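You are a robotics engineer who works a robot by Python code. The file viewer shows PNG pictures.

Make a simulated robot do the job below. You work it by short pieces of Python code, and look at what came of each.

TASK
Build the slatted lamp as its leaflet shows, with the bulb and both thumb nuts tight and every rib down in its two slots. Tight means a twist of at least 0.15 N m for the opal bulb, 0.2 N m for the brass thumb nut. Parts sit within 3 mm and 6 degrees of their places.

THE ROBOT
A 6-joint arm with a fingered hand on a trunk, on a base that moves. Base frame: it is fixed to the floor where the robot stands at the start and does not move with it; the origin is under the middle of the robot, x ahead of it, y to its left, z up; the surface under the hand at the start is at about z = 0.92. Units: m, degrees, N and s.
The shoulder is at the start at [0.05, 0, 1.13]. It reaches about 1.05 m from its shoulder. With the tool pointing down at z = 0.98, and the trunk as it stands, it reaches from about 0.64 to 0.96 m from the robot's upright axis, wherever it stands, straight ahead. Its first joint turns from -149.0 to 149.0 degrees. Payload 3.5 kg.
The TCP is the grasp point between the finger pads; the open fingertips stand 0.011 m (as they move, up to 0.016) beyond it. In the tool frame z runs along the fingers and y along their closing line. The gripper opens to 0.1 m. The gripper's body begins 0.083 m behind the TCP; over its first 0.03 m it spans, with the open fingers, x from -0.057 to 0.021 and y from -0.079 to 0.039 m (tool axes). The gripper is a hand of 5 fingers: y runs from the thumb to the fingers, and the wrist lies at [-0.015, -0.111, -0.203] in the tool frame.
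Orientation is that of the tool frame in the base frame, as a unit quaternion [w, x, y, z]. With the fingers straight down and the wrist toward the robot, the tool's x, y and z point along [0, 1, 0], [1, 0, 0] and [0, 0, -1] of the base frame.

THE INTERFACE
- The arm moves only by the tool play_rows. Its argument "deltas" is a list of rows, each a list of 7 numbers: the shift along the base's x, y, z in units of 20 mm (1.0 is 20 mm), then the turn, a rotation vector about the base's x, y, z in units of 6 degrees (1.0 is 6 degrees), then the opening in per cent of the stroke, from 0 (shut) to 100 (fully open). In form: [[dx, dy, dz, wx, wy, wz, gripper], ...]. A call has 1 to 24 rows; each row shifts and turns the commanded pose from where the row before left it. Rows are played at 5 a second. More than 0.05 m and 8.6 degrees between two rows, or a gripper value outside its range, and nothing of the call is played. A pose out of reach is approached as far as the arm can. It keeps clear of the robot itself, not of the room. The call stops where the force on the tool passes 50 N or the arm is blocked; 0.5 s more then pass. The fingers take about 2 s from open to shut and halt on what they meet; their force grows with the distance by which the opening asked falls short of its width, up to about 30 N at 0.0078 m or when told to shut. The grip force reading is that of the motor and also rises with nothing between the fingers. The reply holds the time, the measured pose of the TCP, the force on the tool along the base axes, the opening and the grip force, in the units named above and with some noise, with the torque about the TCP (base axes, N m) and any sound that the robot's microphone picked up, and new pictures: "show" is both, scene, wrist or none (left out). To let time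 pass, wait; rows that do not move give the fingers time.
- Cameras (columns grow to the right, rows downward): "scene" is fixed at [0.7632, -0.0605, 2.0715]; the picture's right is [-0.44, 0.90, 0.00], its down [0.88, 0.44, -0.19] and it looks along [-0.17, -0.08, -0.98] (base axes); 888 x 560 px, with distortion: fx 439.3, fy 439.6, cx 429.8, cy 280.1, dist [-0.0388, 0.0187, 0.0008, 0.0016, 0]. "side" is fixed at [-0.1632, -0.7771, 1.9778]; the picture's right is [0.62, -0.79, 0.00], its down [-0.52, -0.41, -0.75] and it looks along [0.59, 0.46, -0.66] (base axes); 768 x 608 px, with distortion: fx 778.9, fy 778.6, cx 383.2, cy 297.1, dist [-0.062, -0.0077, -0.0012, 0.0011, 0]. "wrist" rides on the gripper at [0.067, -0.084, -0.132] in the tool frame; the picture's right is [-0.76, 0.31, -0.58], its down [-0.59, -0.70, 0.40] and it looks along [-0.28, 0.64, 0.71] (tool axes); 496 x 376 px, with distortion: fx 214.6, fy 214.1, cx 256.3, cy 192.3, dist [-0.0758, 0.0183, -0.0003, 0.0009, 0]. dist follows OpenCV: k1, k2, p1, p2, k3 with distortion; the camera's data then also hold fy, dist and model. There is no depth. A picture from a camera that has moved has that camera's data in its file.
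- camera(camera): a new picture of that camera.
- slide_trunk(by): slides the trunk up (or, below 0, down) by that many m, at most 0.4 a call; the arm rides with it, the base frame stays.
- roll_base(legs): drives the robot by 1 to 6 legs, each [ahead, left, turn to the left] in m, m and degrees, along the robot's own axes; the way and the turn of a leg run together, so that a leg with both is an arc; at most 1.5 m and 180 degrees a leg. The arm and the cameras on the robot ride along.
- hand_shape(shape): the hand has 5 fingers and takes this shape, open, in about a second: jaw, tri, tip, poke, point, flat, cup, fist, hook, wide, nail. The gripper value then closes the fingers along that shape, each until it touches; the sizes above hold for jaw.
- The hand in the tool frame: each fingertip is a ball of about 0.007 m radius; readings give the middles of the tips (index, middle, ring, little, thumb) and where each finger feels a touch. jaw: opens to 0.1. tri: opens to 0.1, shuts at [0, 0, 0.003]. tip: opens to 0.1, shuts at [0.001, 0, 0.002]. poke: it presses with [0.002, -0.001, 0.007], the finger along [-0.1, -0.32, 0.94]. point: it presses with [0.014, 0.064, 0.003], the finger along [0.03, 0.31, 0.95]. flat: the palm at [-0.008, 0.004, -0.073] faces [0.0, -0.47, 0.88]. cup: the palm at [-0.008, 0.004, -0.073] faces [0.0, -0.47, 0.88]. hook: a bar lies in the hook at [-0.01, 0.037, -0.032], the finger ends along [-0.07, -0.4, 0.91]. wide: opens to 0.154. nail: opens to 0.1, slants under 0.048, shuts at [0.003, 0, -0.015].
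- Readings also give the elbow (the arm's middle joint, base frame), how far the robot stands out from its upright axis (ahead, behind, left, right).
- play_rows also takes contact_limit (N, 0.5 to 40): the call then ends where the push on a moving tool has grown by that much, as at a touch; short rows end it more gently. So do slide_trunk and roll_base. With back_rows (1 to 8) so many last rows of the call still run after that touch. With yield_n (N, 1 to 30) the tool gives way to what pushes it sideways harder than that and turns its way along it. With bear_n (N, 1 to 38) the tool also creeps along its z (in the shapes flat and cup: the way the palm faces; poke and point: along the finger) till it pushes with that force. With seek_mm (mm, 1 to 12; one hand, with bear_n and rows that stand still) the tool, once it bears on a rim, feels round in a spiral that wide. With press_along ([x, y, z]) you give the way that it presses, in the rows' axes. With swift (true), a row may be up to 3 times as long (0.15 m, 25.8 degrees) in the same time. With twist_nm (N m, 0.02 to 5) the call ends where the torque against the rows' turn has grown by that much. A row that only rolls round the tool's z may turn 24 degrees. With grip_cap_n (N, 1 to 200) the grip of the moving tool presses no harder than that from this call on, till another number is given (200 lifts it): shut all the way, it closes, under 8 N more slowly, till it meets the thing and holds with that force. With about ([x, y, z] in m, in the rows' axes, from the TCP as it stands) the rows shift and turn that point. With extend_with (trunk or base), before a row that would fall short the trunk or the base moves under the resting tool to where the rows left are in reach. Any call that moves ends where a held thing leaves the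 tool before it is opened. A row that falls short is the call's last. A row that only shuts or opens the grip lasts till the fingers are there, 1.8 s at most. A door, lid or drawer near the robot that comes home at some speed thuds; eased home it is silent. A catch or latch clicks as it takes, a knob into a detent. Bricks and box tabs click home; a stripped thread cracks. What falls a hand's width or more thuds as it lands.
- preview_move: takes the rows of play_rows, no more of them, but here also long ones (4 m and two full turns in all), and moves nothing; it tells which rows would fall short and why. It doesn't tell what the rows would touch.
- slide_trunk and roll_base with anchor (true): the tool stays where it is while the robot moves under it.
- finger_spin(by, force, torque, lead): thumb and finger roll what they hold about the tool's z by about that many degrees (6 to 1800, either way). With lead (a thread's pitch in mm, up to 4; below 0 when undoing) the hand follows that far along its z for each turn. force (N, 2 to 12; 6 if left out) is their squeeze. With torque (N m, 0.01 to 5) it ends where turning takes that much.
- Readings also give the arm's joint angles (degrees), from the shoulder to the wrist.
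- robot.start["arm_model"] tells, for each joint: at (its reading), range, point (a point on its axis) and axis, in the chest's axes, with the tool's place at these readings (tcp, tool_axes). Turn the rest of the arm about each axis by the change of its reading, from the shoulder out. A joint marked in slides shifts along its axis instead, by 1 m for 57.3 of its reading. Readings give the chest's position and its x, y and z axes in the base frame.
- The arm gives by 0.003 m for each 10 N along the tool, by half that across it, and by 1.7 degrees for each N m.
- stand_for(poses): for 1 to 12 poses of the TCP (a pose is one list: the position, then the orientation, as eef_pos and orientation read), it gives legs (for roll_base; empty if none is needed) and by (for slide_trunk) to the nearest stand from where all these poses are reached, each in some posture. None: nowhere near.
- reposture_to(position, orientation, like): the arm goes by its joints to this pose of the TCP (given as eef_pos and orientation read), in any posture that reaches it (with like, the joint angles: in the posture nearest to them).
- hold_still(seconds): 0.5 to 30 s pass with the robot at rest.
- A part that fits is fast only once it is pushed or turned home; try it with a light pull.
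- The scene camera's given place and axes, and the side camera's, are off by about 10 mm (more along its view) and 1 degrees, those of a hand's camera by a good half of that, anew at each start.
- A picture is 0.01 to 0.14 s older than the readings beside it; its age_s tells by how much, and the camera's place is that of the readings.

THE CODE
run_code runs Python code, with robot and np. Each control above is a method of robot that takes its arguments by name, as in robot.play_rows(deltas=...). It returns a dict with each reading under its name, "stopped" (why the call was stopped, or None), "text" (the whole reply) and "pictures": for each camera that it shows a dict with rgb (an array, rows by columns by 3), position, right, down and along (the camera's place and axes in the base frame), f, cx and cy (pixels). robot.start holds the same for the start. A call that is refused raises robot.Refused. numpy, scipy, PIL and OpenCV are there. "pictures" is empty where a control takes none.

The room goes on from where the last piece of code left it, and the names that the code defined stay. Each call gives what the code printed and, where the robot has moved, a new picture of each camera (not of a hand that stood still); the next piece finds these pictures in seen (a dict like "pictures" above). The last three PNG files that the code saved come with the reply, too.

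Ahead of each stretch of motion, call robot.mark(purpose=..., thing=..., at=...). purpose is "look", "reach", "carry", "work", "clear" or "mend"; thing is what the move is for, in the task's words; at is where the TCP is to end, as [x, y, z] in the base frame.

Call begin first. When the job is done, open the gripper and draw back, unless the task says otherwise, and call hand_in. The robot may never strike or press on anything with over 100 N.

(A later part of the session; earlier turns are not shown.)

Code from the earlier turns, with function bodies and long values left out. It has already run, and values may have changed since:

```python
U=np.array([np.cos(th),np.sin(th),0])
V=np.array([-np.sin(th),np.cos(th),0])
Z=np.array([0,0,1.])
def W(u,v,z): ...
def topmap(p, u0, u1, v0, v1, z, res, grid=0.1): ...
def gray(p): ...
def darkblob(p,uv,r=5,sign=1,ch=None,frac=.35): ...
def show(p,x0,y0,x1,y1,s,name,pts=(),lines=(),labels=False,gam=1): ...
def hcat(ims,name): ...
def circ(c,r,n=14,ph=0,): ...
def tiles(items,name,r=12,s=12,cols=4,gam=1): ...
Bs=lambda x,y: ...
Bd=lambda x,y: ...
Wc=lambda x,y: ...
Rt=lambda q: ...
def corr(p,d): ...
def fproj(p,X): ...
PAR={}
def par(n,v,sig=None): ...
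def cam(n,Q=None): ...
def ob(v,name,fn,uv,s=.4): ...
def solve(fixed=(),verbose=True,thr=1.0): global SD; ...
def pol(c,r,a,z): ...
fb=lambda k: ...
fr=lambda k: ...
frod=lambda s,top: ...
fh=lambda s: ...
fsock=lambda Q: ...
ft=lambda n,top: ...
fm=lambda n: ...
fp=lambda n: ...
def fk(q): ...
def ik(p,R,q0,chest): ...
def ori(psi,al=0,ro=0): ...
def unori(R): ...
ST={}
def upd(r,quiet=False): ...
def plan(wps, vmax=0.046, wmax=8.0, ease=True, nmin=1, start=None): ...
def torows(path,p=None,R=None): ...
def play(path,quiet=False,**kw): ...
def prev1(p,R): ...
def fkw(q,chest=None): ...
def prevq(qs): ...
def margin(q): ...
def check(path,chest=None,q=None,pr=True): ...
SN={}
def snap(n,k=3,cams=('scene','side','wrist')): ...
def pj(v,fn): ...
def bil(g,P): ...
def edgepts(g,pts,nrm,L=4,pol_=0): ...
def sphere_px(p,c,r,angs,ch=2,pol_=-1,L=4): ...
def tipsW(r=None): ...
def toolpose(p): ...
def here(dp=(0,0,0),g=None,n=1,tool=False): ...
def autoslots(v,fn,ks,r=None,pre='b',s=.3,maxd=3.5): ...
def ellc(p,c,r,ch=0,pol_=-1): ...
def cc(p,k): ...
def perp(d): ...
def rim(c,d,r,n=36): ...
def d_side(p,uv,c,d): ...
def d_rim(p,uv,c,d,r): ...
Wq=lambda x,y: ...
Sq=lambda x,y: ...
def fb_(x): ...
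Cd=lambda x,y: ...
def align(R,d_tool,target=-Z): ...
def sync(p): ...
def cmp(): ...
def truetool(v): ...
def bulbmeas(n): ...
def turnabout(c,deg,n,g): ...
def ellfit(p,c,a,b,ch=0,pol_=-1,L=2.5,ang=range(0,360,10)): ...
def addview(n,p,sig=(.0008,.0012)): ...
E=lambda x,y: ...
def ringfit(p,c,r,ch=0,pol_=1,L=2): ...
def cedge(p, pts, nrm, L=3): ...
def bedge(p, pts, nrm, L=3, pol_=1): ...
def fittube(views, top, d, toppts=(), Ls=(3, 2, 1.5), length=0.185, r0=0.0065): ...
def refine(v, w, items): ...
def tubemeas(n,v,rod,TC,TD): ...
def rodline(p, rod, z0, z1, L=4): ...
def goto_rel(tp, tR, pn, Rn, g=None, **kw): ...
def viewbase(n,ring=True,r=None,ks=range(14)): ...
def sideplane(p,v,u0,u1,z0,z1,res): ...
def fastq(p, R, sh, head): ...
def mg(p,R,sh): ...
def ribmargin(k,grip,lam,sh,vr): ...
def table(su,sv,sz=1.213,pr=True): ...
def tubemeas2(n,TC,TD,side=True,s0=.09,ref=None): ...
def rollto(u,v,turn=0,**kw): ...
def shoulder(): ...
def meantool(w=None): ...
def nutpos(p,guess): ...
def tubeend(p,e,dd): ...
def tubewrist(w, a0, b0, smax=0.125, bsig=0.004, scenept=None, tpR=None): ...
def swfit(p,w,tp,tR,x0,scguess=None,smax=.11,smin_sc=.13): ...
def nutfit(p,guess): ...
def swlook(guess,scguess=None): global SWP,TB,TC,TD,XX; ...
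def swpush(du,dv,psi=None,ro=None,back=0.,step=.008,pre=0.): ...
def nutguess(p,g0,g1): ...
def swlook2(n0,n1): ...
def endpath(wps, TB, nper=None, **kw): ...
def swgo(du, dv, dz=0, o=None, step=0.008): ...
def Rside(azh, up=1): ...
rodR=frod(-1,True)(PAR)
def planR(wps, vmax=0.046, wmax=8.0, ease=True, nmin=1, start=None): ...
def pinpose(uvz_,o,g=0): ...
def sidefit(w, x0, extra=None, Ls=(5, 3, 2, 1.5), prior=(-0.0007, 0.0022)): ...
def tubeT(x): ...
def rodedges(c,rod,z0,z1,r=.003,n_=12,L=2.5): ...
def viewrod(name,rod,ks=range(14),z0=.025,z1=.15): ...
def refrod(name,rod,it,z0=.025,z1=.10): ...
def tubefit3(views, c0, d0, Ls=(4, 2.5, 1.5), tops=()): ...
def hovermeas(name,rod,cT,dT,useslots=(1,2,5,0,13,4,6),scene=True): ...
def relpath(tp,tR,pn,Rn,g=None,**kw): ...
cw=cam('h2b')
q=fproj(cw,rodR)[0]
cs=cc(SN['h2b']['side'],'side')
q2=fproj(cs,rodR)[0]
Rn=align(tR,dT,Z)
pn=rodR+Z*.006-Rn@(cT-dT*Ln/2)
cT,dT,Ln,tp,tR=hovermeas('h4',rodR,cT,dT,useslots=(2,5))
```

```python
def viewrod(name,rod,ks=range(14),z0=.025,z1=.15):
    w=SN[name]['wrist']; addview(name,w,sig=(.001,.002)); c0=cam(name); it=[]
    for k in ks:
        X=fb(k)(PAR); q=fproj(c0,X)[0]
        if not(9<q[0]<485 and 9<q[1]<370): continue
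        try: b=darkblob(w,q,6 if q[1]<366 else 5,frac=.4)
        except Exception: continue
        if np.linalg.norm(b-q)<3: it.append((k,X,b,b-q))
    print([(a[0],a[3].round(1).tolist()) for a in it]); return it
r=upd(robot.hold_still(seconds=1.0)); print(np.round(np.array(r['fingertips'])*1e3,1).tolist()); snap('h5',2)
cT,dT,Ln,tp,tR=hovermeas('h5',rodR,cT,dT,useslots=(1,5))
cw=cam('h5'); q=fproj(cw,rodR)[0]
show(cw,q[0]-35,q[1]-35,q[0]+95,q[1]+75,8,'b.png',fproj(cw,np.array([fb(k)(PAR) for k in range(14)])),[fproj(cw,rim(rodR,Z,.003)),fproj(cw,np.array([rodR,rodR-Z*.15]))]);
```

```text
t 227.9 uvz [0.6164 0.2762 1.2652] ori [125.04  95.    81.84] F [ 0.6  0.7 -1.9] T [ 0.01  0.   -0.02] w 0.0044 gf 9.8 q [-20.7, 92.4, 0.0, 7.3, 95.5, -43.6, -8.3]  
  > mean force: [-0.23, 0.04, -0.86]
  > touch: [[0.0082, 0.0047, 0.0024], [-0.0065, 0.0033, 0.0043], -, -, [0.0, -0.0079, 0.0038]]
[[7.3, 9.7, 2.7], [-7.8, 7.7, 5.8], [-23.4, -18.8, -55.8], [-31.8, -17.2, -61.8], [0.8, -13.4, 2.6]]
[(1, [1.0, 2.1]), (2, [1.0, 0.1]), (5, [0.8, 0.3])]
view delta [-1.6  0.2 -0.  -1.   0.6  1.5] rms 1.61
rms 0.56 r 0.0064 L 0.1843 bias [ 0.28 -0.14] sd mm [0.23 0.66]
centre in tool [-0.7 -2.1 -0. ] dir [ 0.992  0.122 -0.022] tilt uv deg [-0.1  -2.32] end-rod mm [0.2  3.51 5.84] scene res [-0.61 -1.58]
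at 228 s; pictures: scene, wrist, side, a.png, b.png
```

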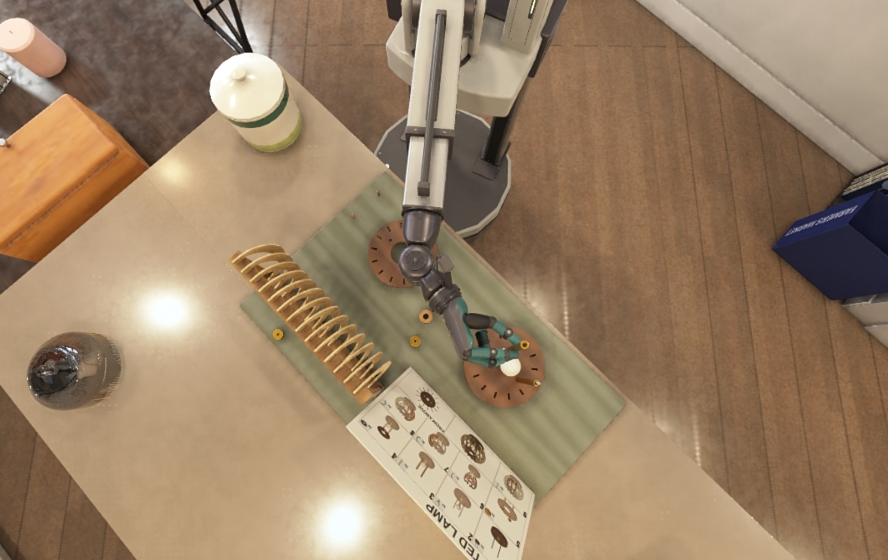

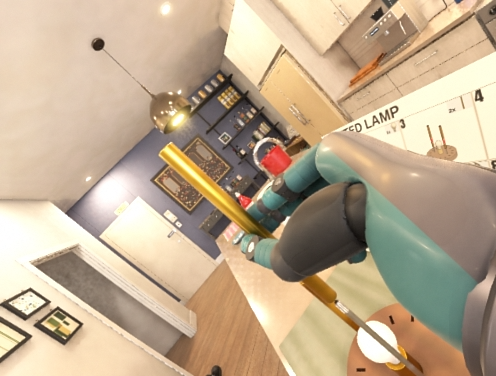

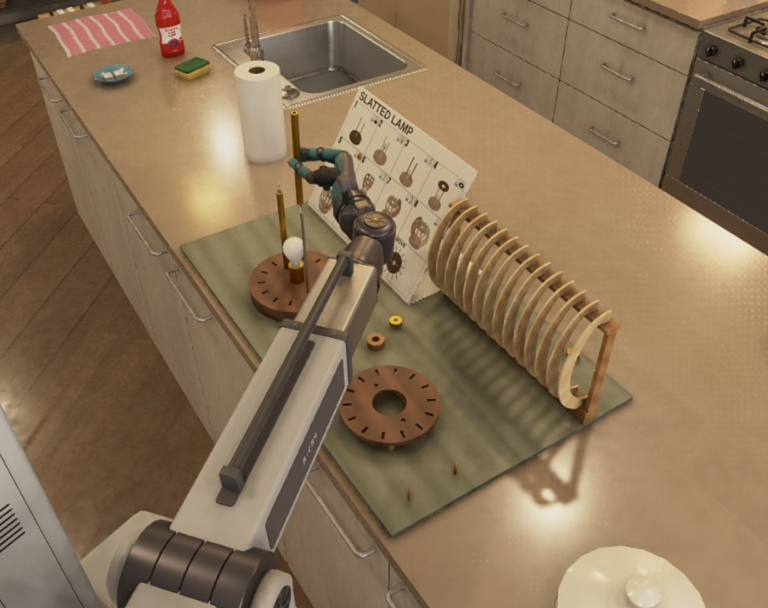

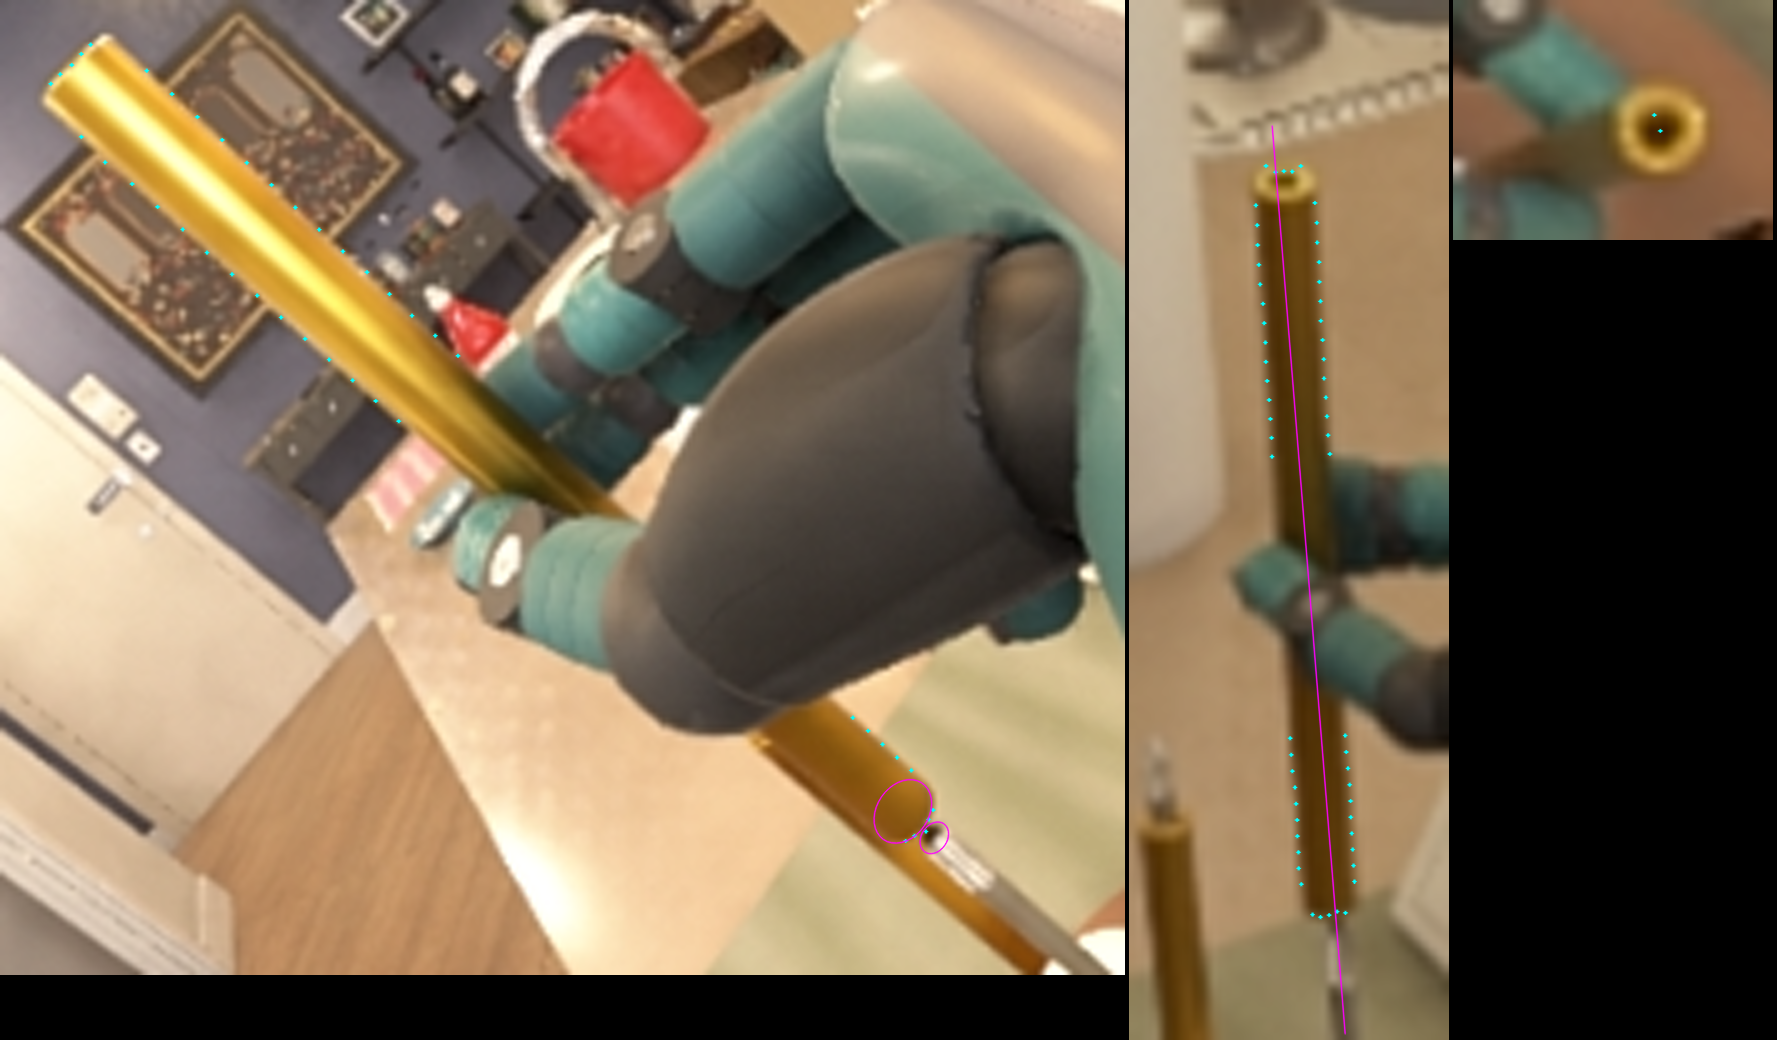

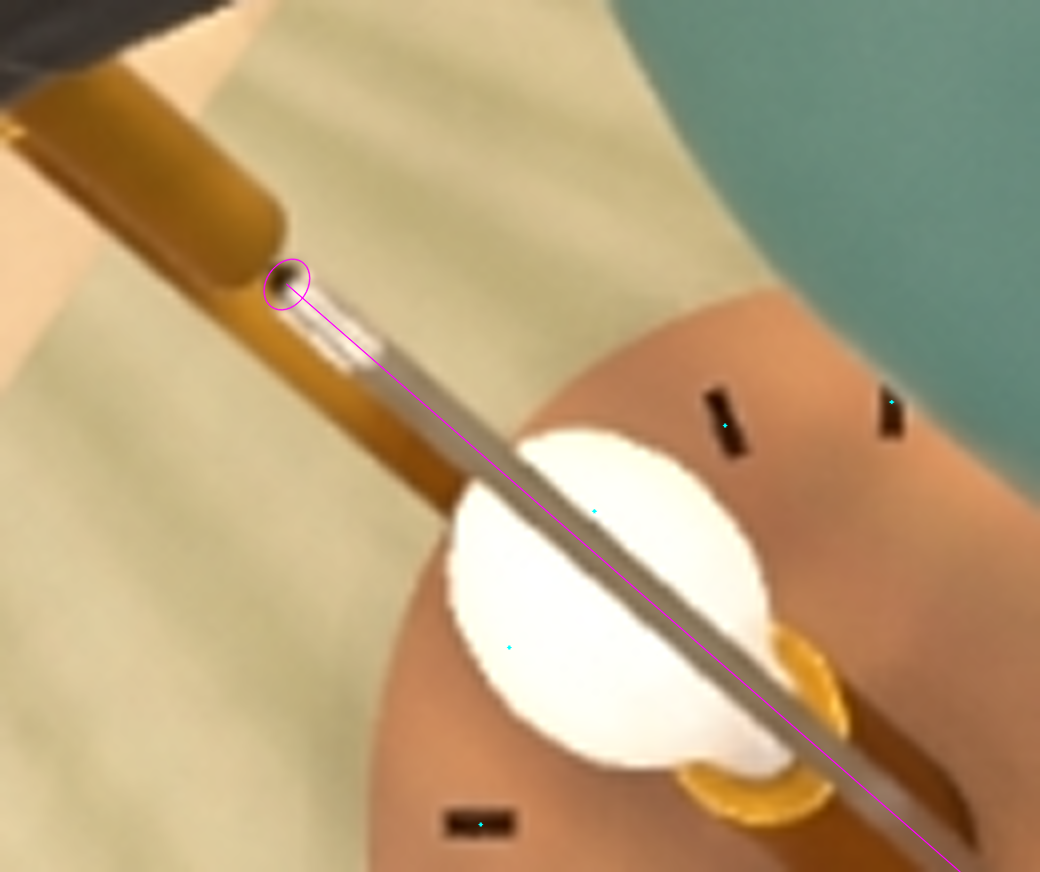

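```python
cT,dT,Ln,tp,tR=hovermeas('h5',rodR,cT,dT,useslots=(2,5))
e=tp+tR@(cT-dT*Ln/2); d=rodR-e; d[2]=-.001
r=play([(ST['cp']+d*.5,ST['cR'],0)]+[(ST['cp']+d,ST['cR'],0)]*3); snap('h6',2)
cT,dT,Ln,tp,tR=hovermeas('h6',rodR,cT,dT,useslots=(2,5))
```

```text
[(1, [1.0, 2.1]), (2, [1.0, 0.1]), (5, [0.8, 0.3])]
view delta [-0.9  0.5  0.4 -0.7  0.8  0.1] rms 0.36
rms 0.56 r 0.0064 L 0.1842 bias [ 0.3  -0.15] sd mm [0.23 0.66]
centre in tool [-0.6 -2.   0.1] dir [ 0.992  0.124 -0.019] tilt uv deg [ 0.01 -2.12] end-rod mm [0.26 3.63 5.34] scene res [-0.51 -1.02]
t 228.7 uvz [0.6162 0.2734 1.2647] ori [125.04  95.    81.84] F [ 0.2 -1.  -0.9] T [ 0.01 -0.01  0.  ] w 0.0044 gf 10.1 q [-20.4, 92.3, 0.0, 7.1, 95.6, -43.9, -8.4]  
  > mean force: [0.02, 0.31, -1.36]
  > touch: [[0.0079, 0.0057, 0.0018], [-0.0067, 0.0032, 0.0049], -, -, [0.0003, -0.0078, 0.0036]]
  > joints allow a turn about the tool's z of: [150.0, -140.0]
   err mm [ 0.1  1.3 -1.4]
[(1, [0.5, 2.5]), (2, [0.4, 0.6]), (5, [0.5, 1.1])]
view delta [-0.1 -0.3  0.6 -1.4  0.  -0.6] rms 0.34
rms 0.57 r 0.0064 L 0.1848 bias [ 0.3  -0.16] sd mm [0.24 0.67]
centre in tool [-0.9 -1.8  0.4] dir [ 0.992  0.121 -0.023] tilt uv deg [-0.06 -2.43] end-rod mm [0.26 0.1  4.36] scene res [-0.64 -1.03]
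at 229 s; pictures: scene, wrist, side, a.png
```

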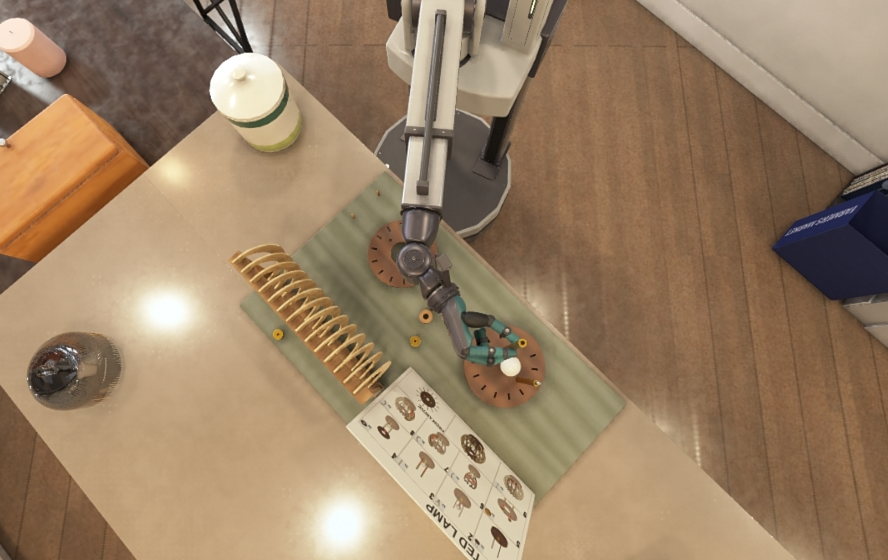

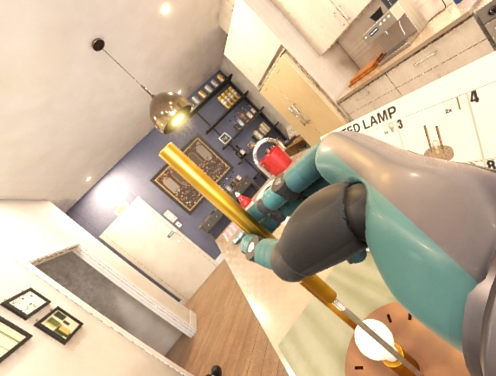

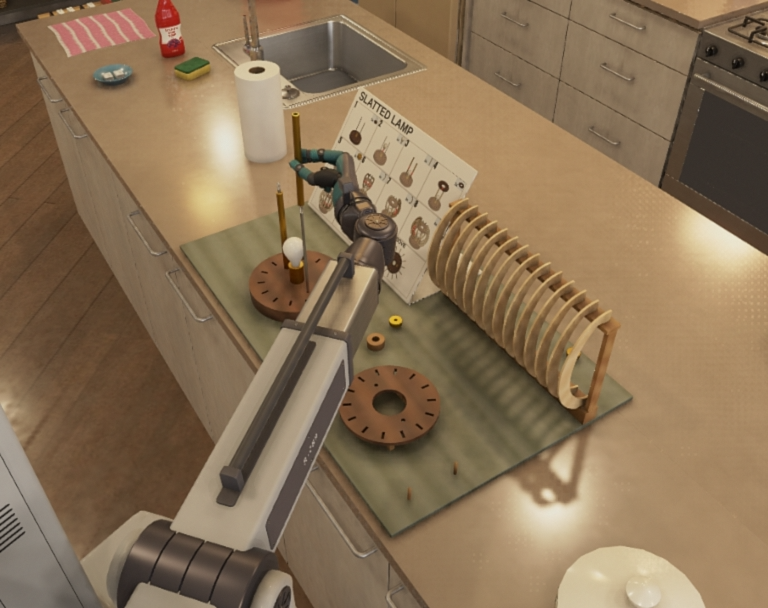

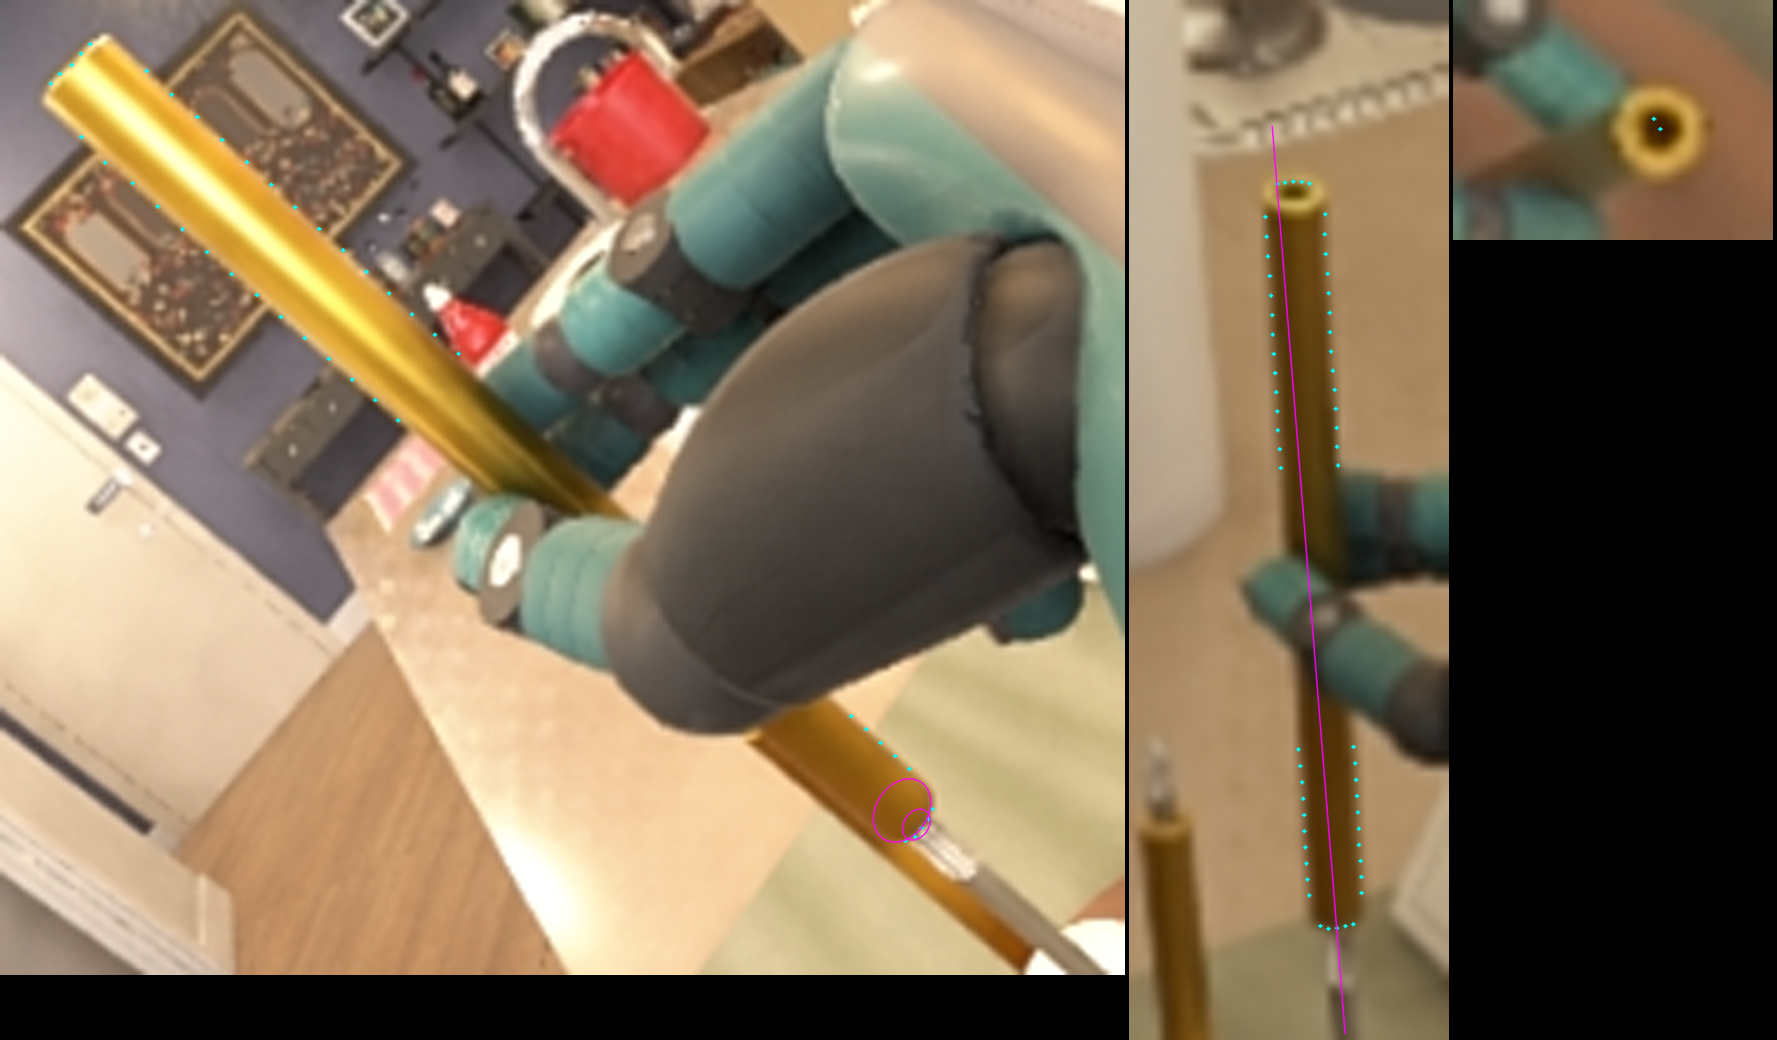

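```python
c0=ST['cp']-U*.0002; R=ST['cR']
r=play([(c0-Z*a+V*max(0,a-.008)*.06,R,0) for a in(.002,.004,.006,.008,.011,.015,.020)],contact_limit=2.2); snap('h7',2)
cT2,dT2,Ln2,tp,tR=hovermeas('h7',rodR,cT,dT,useslots=(2,5))
```

```text
t 230.9 uvz [0.616  0.2741 1.248 ] ori [125.04  95.    81.84] F [0.9 0.2 0.6] T [-0.02 -0.01 -0.01] w 0.0048 gf 10.3 q [-20.5, 90.6, 0.0, 7.2, 97.3, -44.0, -10.9] STOP: stopped in row 7: the force on the tool changed by as much as was asked; the commanded pose now lies on the row's line, as far along as the tool got
  > touch: [[0.0089, 0.0048, 0.0027], [-0.0081, 0.0031, 0.0044], -, -, [-0.0005, -0.0086, 0.0028]]
  > joints allow a turn about the tool's z of: [150.0, -140.0]
  > stopped in row 7: the force on the tool changed by as much as was asked; the commanded pose now lies on the row's line, as far along as the tool got
   err mm [0.1 1.3 1.9]
[(1, [1.2, 2.2]), (2, [1.4, 0.6]), (5, [1.2, 1.1])]
view delta [-1.3  0.4  0.8 -2.   0.7  0.1] rms 0.51
rms 0.54 r 0.0063 L 0.1848 bias [ 0.32 -0.13] sd mm [0.22 0.65]
centre in tool [-0.5 -1.9  0.4] dir [ 0.99   0.144 -0.004] tilt uv deg [ 0.53 -0.88] end-rod mm [ -0.89  -1.17 -12.92] scene res [-0.69 -0.79]
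at 231 s; pictures: scene, wrist, side, a.png
```

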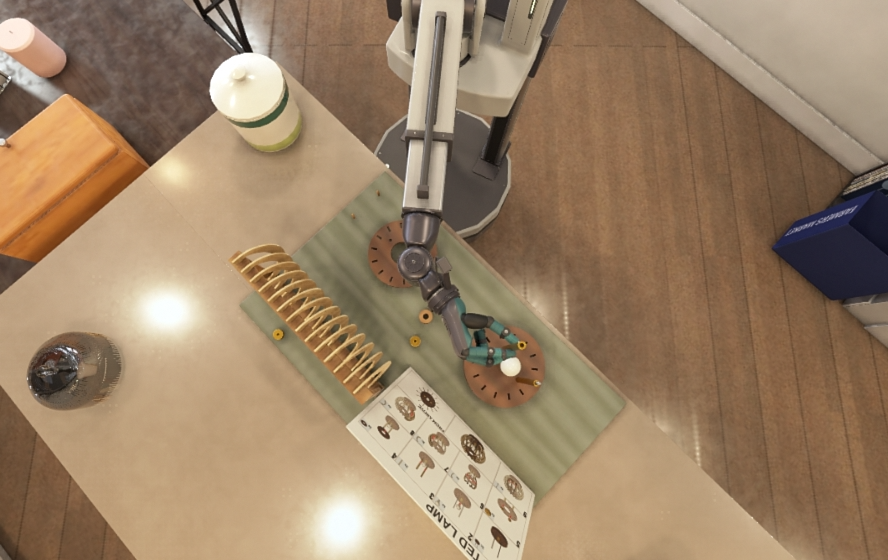

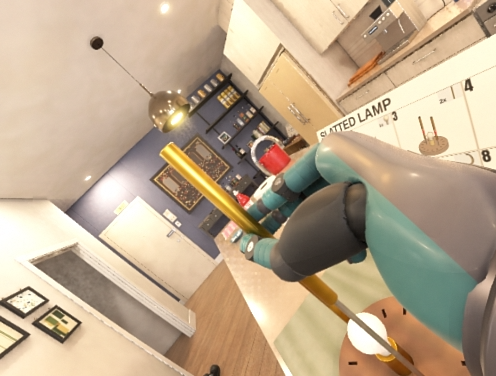

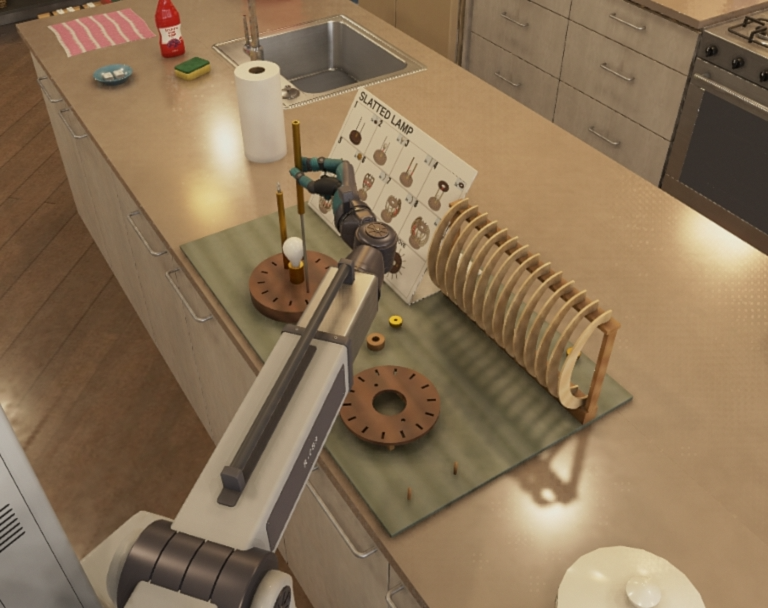

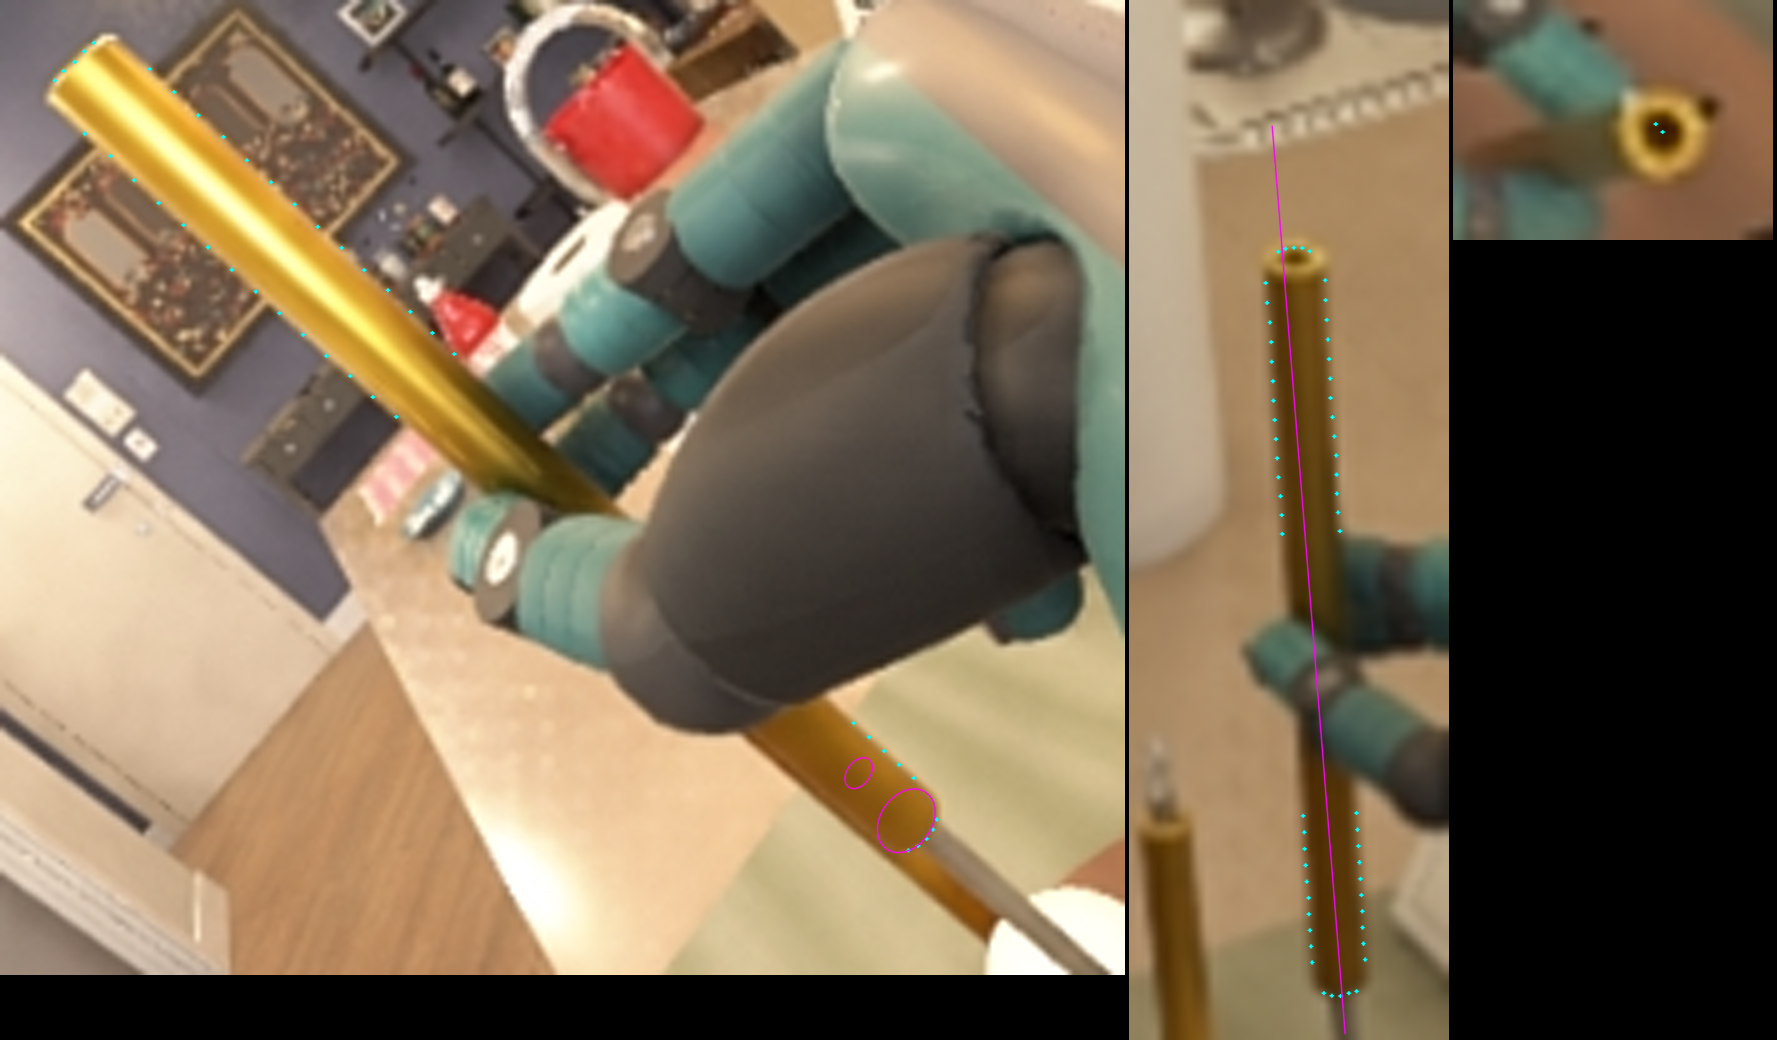

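```python
c0=ST['cp']+V*.002; R=ST['cR']
r=play([(c0+Z*.0005,R,0)]+[(c0-Z*a,R,0) for a in(.004,.009,.014,.019,.024,.029)],contact_limit=3.5)
```

```text
t 232.1 uvz [0.6166 0.275  1.2476] ori [125.04  95.    81.84] F [ 0.7 -0.5 -1.1] T [0.05 0.01 0.03] w 0.0048 gf 10.2 q [-20.5, 90.6, 0.0, 7.2, 97.3, -44.0, -10.8] STOP: stopped in row 3: the force on the tool changed by as much as was asked; the commanded pose now lies on the row's line, as far along as the tool got
  > touch: [[0.0092, 0.0055, 0.0023], [-0.0093, 0.0034, 0.0055], -, -, [0.0004, -0.0083, 0.0029]]
  > joints allow a turn about the tool's z of: [150.0, -140.0]
  > stopped in row 3: the force on the tool changed by as much as was asked; the commanded pose now lies on the row's line, as far along as the tool got
   err mm [ 0.6 -1.  28.6]
at 232 s; pictures: scene, wrist, side
```

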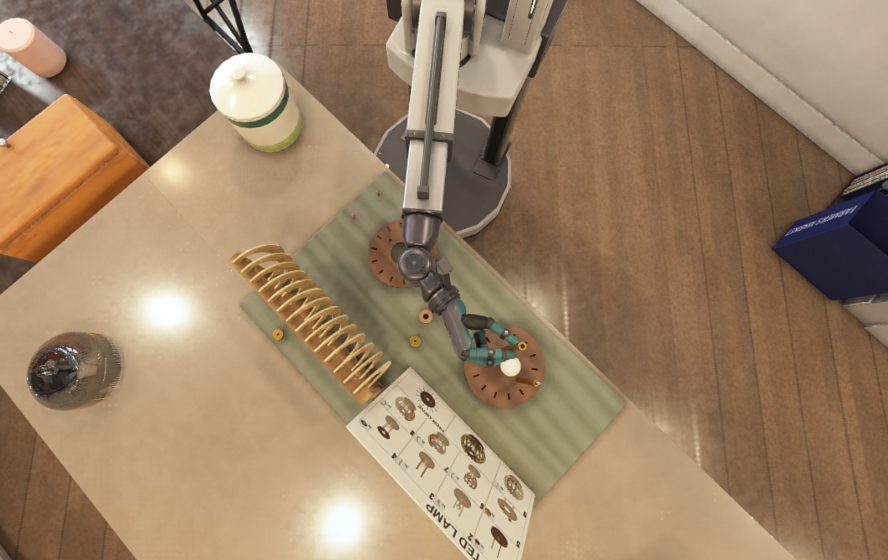

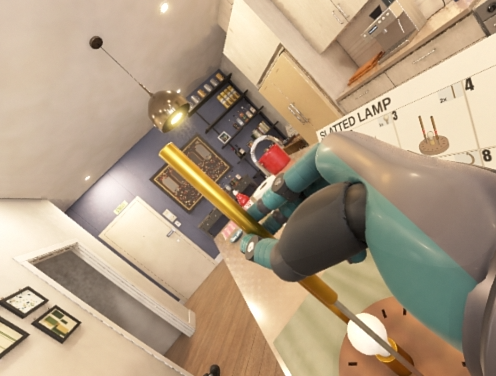

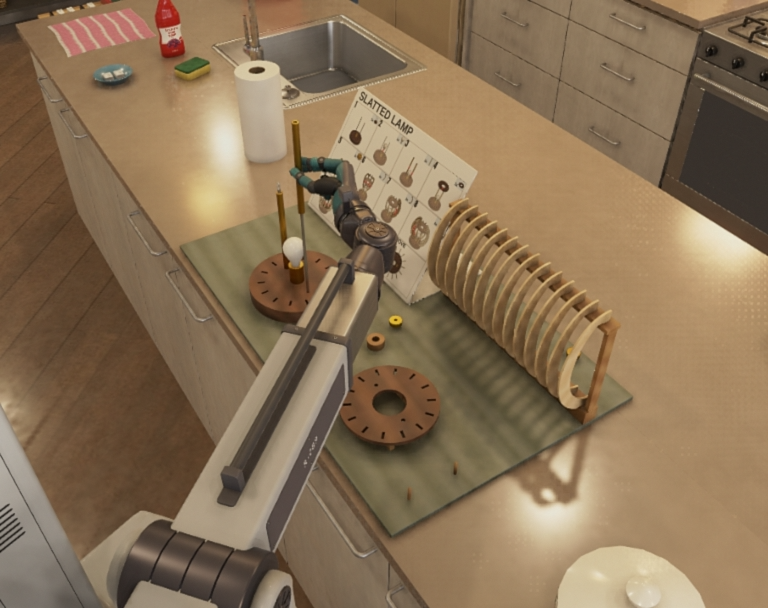

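```python
snap('h8',3); cT2,dT2,Ln2,tp,tR=hovermeas('h8',rodR,cT,dT,useslots=(2,5))
cw=cam('h8'); e=tp+tR@(cT2-dT2*Ln2/2); q=fproj(cw,e)[0]; cs=cc(SN['h8']['side'],'side'); q2=fproj(cs,e)[0]; ax=np.array([rodR,rodR-Z*.05])
c1=cam('h1'); q1=fproj(c1,rodR)[0]
hcat([show(cw,q[0]-18,q[1]-18,q[0]+24,q[1]+24,16,None,[],[fproj(cw,ax)]),show(cs,q2[0]-10,q2[1]-20,q2[0]+10,q2[1]+22,16,None,[],[fproj(cs,ax)]),show(c1,q1[0]-8,q1[1]-8,q1[0]+24,q1[1]+24,20,None,fproj(c1,np.array([rodR-Z*a for a in(0,.005,.01,.015,.02)])))],'b.png')
```

```text
[(1, [0.6, 2.3]), (2, [0.8, 0.7]), (5, [0.8, 0.9])]
view delta [-1.   0.3  0.4 -2.1  0.1  0.3] rms 0.47
rms 0.53 r 0.0064 L 0.1844 bias [ 0.3  -0.15] sd mm [0.23 0.66]
centre in tool [ 0.  -2.1  0.2] dir [0.99 0.14 0.  ] tilt uv deg [ 0.25 -0.69] end-rod mm [  0.23   0.16 -13.47] scene res [-0.64 -0.78]
at 232 s; pictures: a.png, b.png
```

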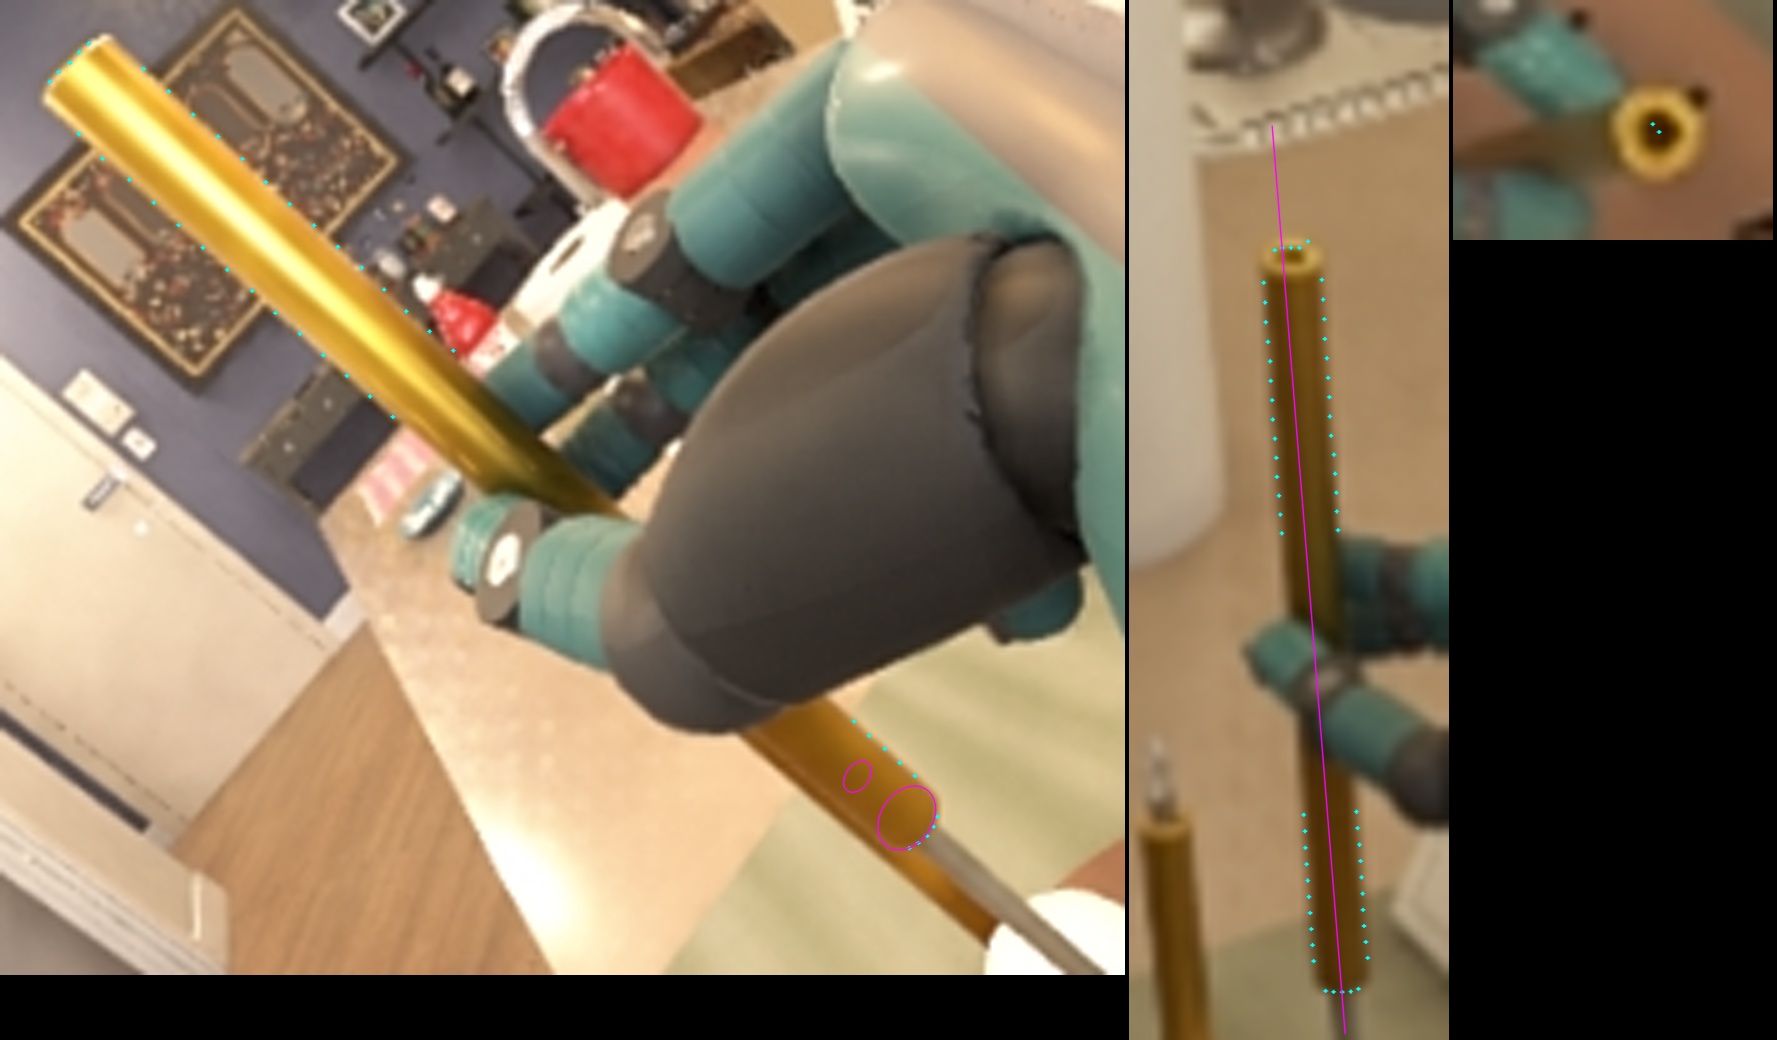

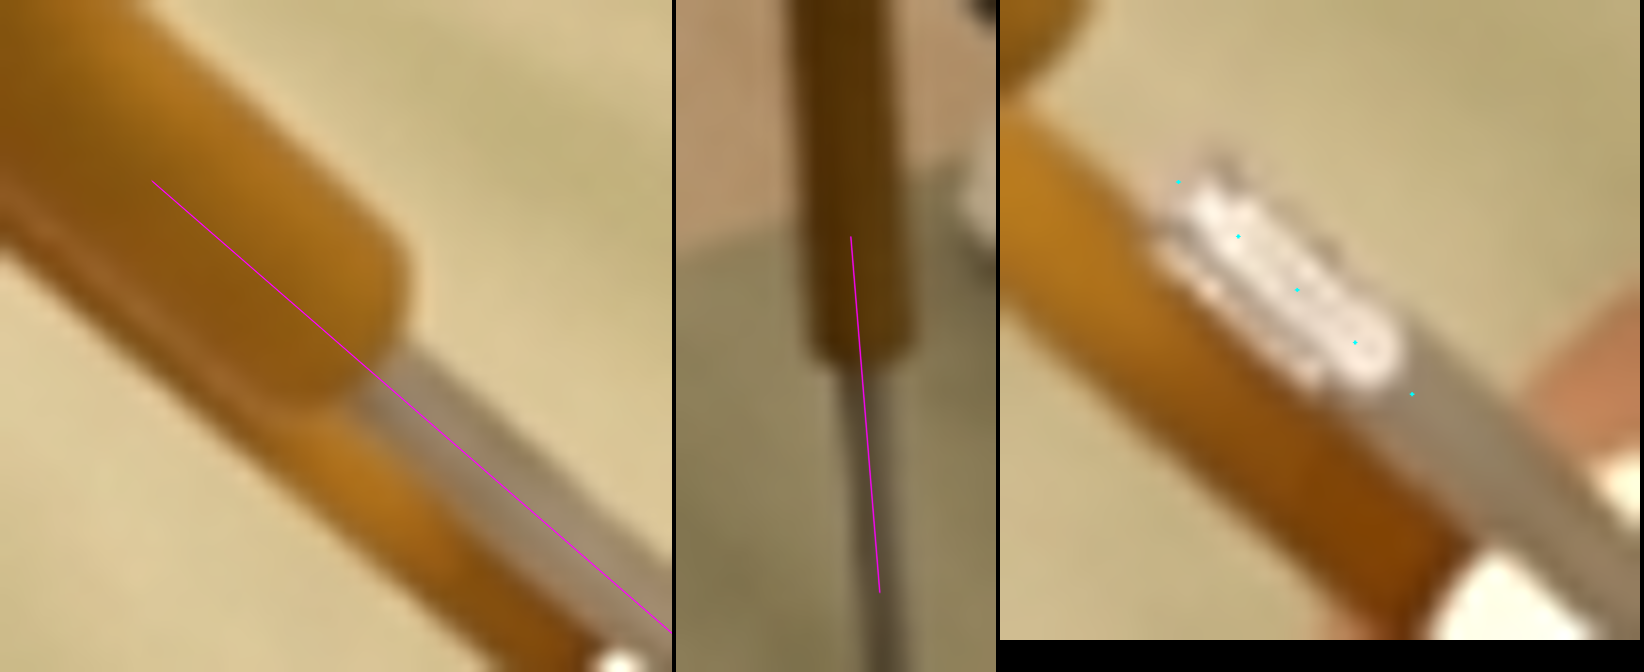

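```python
c0=ST['cp']+W(-.00055,-.0006,0); R=ST['cR']
r=play([(c0+Z*.0015,R,0)]*2+[(c0-Z*a,R,0) for a in(0,.002,.005,.010,.015)],contact_limit=3); snap('h9',2)
cT2,dT2,Ln2,tp,tR=hovermeas('h9',rodR,cT,dT,useslots=(2,5))
```

```text
t 233.6 uvz [0.6141 0.2743 1.2487] ori [125.04  95.    81.84] F [-0.6 -0.1 -0.2] T [ 0.02 -0.    0.  ] w 0.0049 gf 10.2 q [-20.6, 90.6, 0.0, 7.1, 97.3, -43.9, -10.8] STOP: stopped in row 5: the force on the tool changed by as much as was asked; the commanded pose now lies on the row's line, as far along as the tool got
  > touch: [[0.0093, 0.0045, 0.0027], [-0.0091, 0.0028, 0.0046], -, -, [-0.0003, -0.0078, 0.0048]]
  > joints allow a turn about the tool's z of: [150.0, -140.0]
  > stopped in row 5: the force on the tool changed by as much as was asked; the commanded pose now lies on the row's line, as far along as the tool got
   err mm [-2.  -0.2 16.1]
[(1, [0.9, 2.6]), (2, [1.0, 0.4]), (5, [0.7, 0.6])]
view delta [-0.9  0.4  0.5 -1.2  0.5  0.1] rms 0.48
rms 0.46 r 0.0063 L 0.1844 bias [ 0.3  -0.15] sd mm [0.22 0.66]
centre in tool [ 0.1 -1.9  0.5] dir [0.992 0.125 0.003] tilt uv deg [-0.57 -1.1 ] end-rod mm [  0.12   0.28 -13.25] scene res [-0.69 -0.8 ]
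at 234 s; pictures: scene, wrist, side, a.png
```

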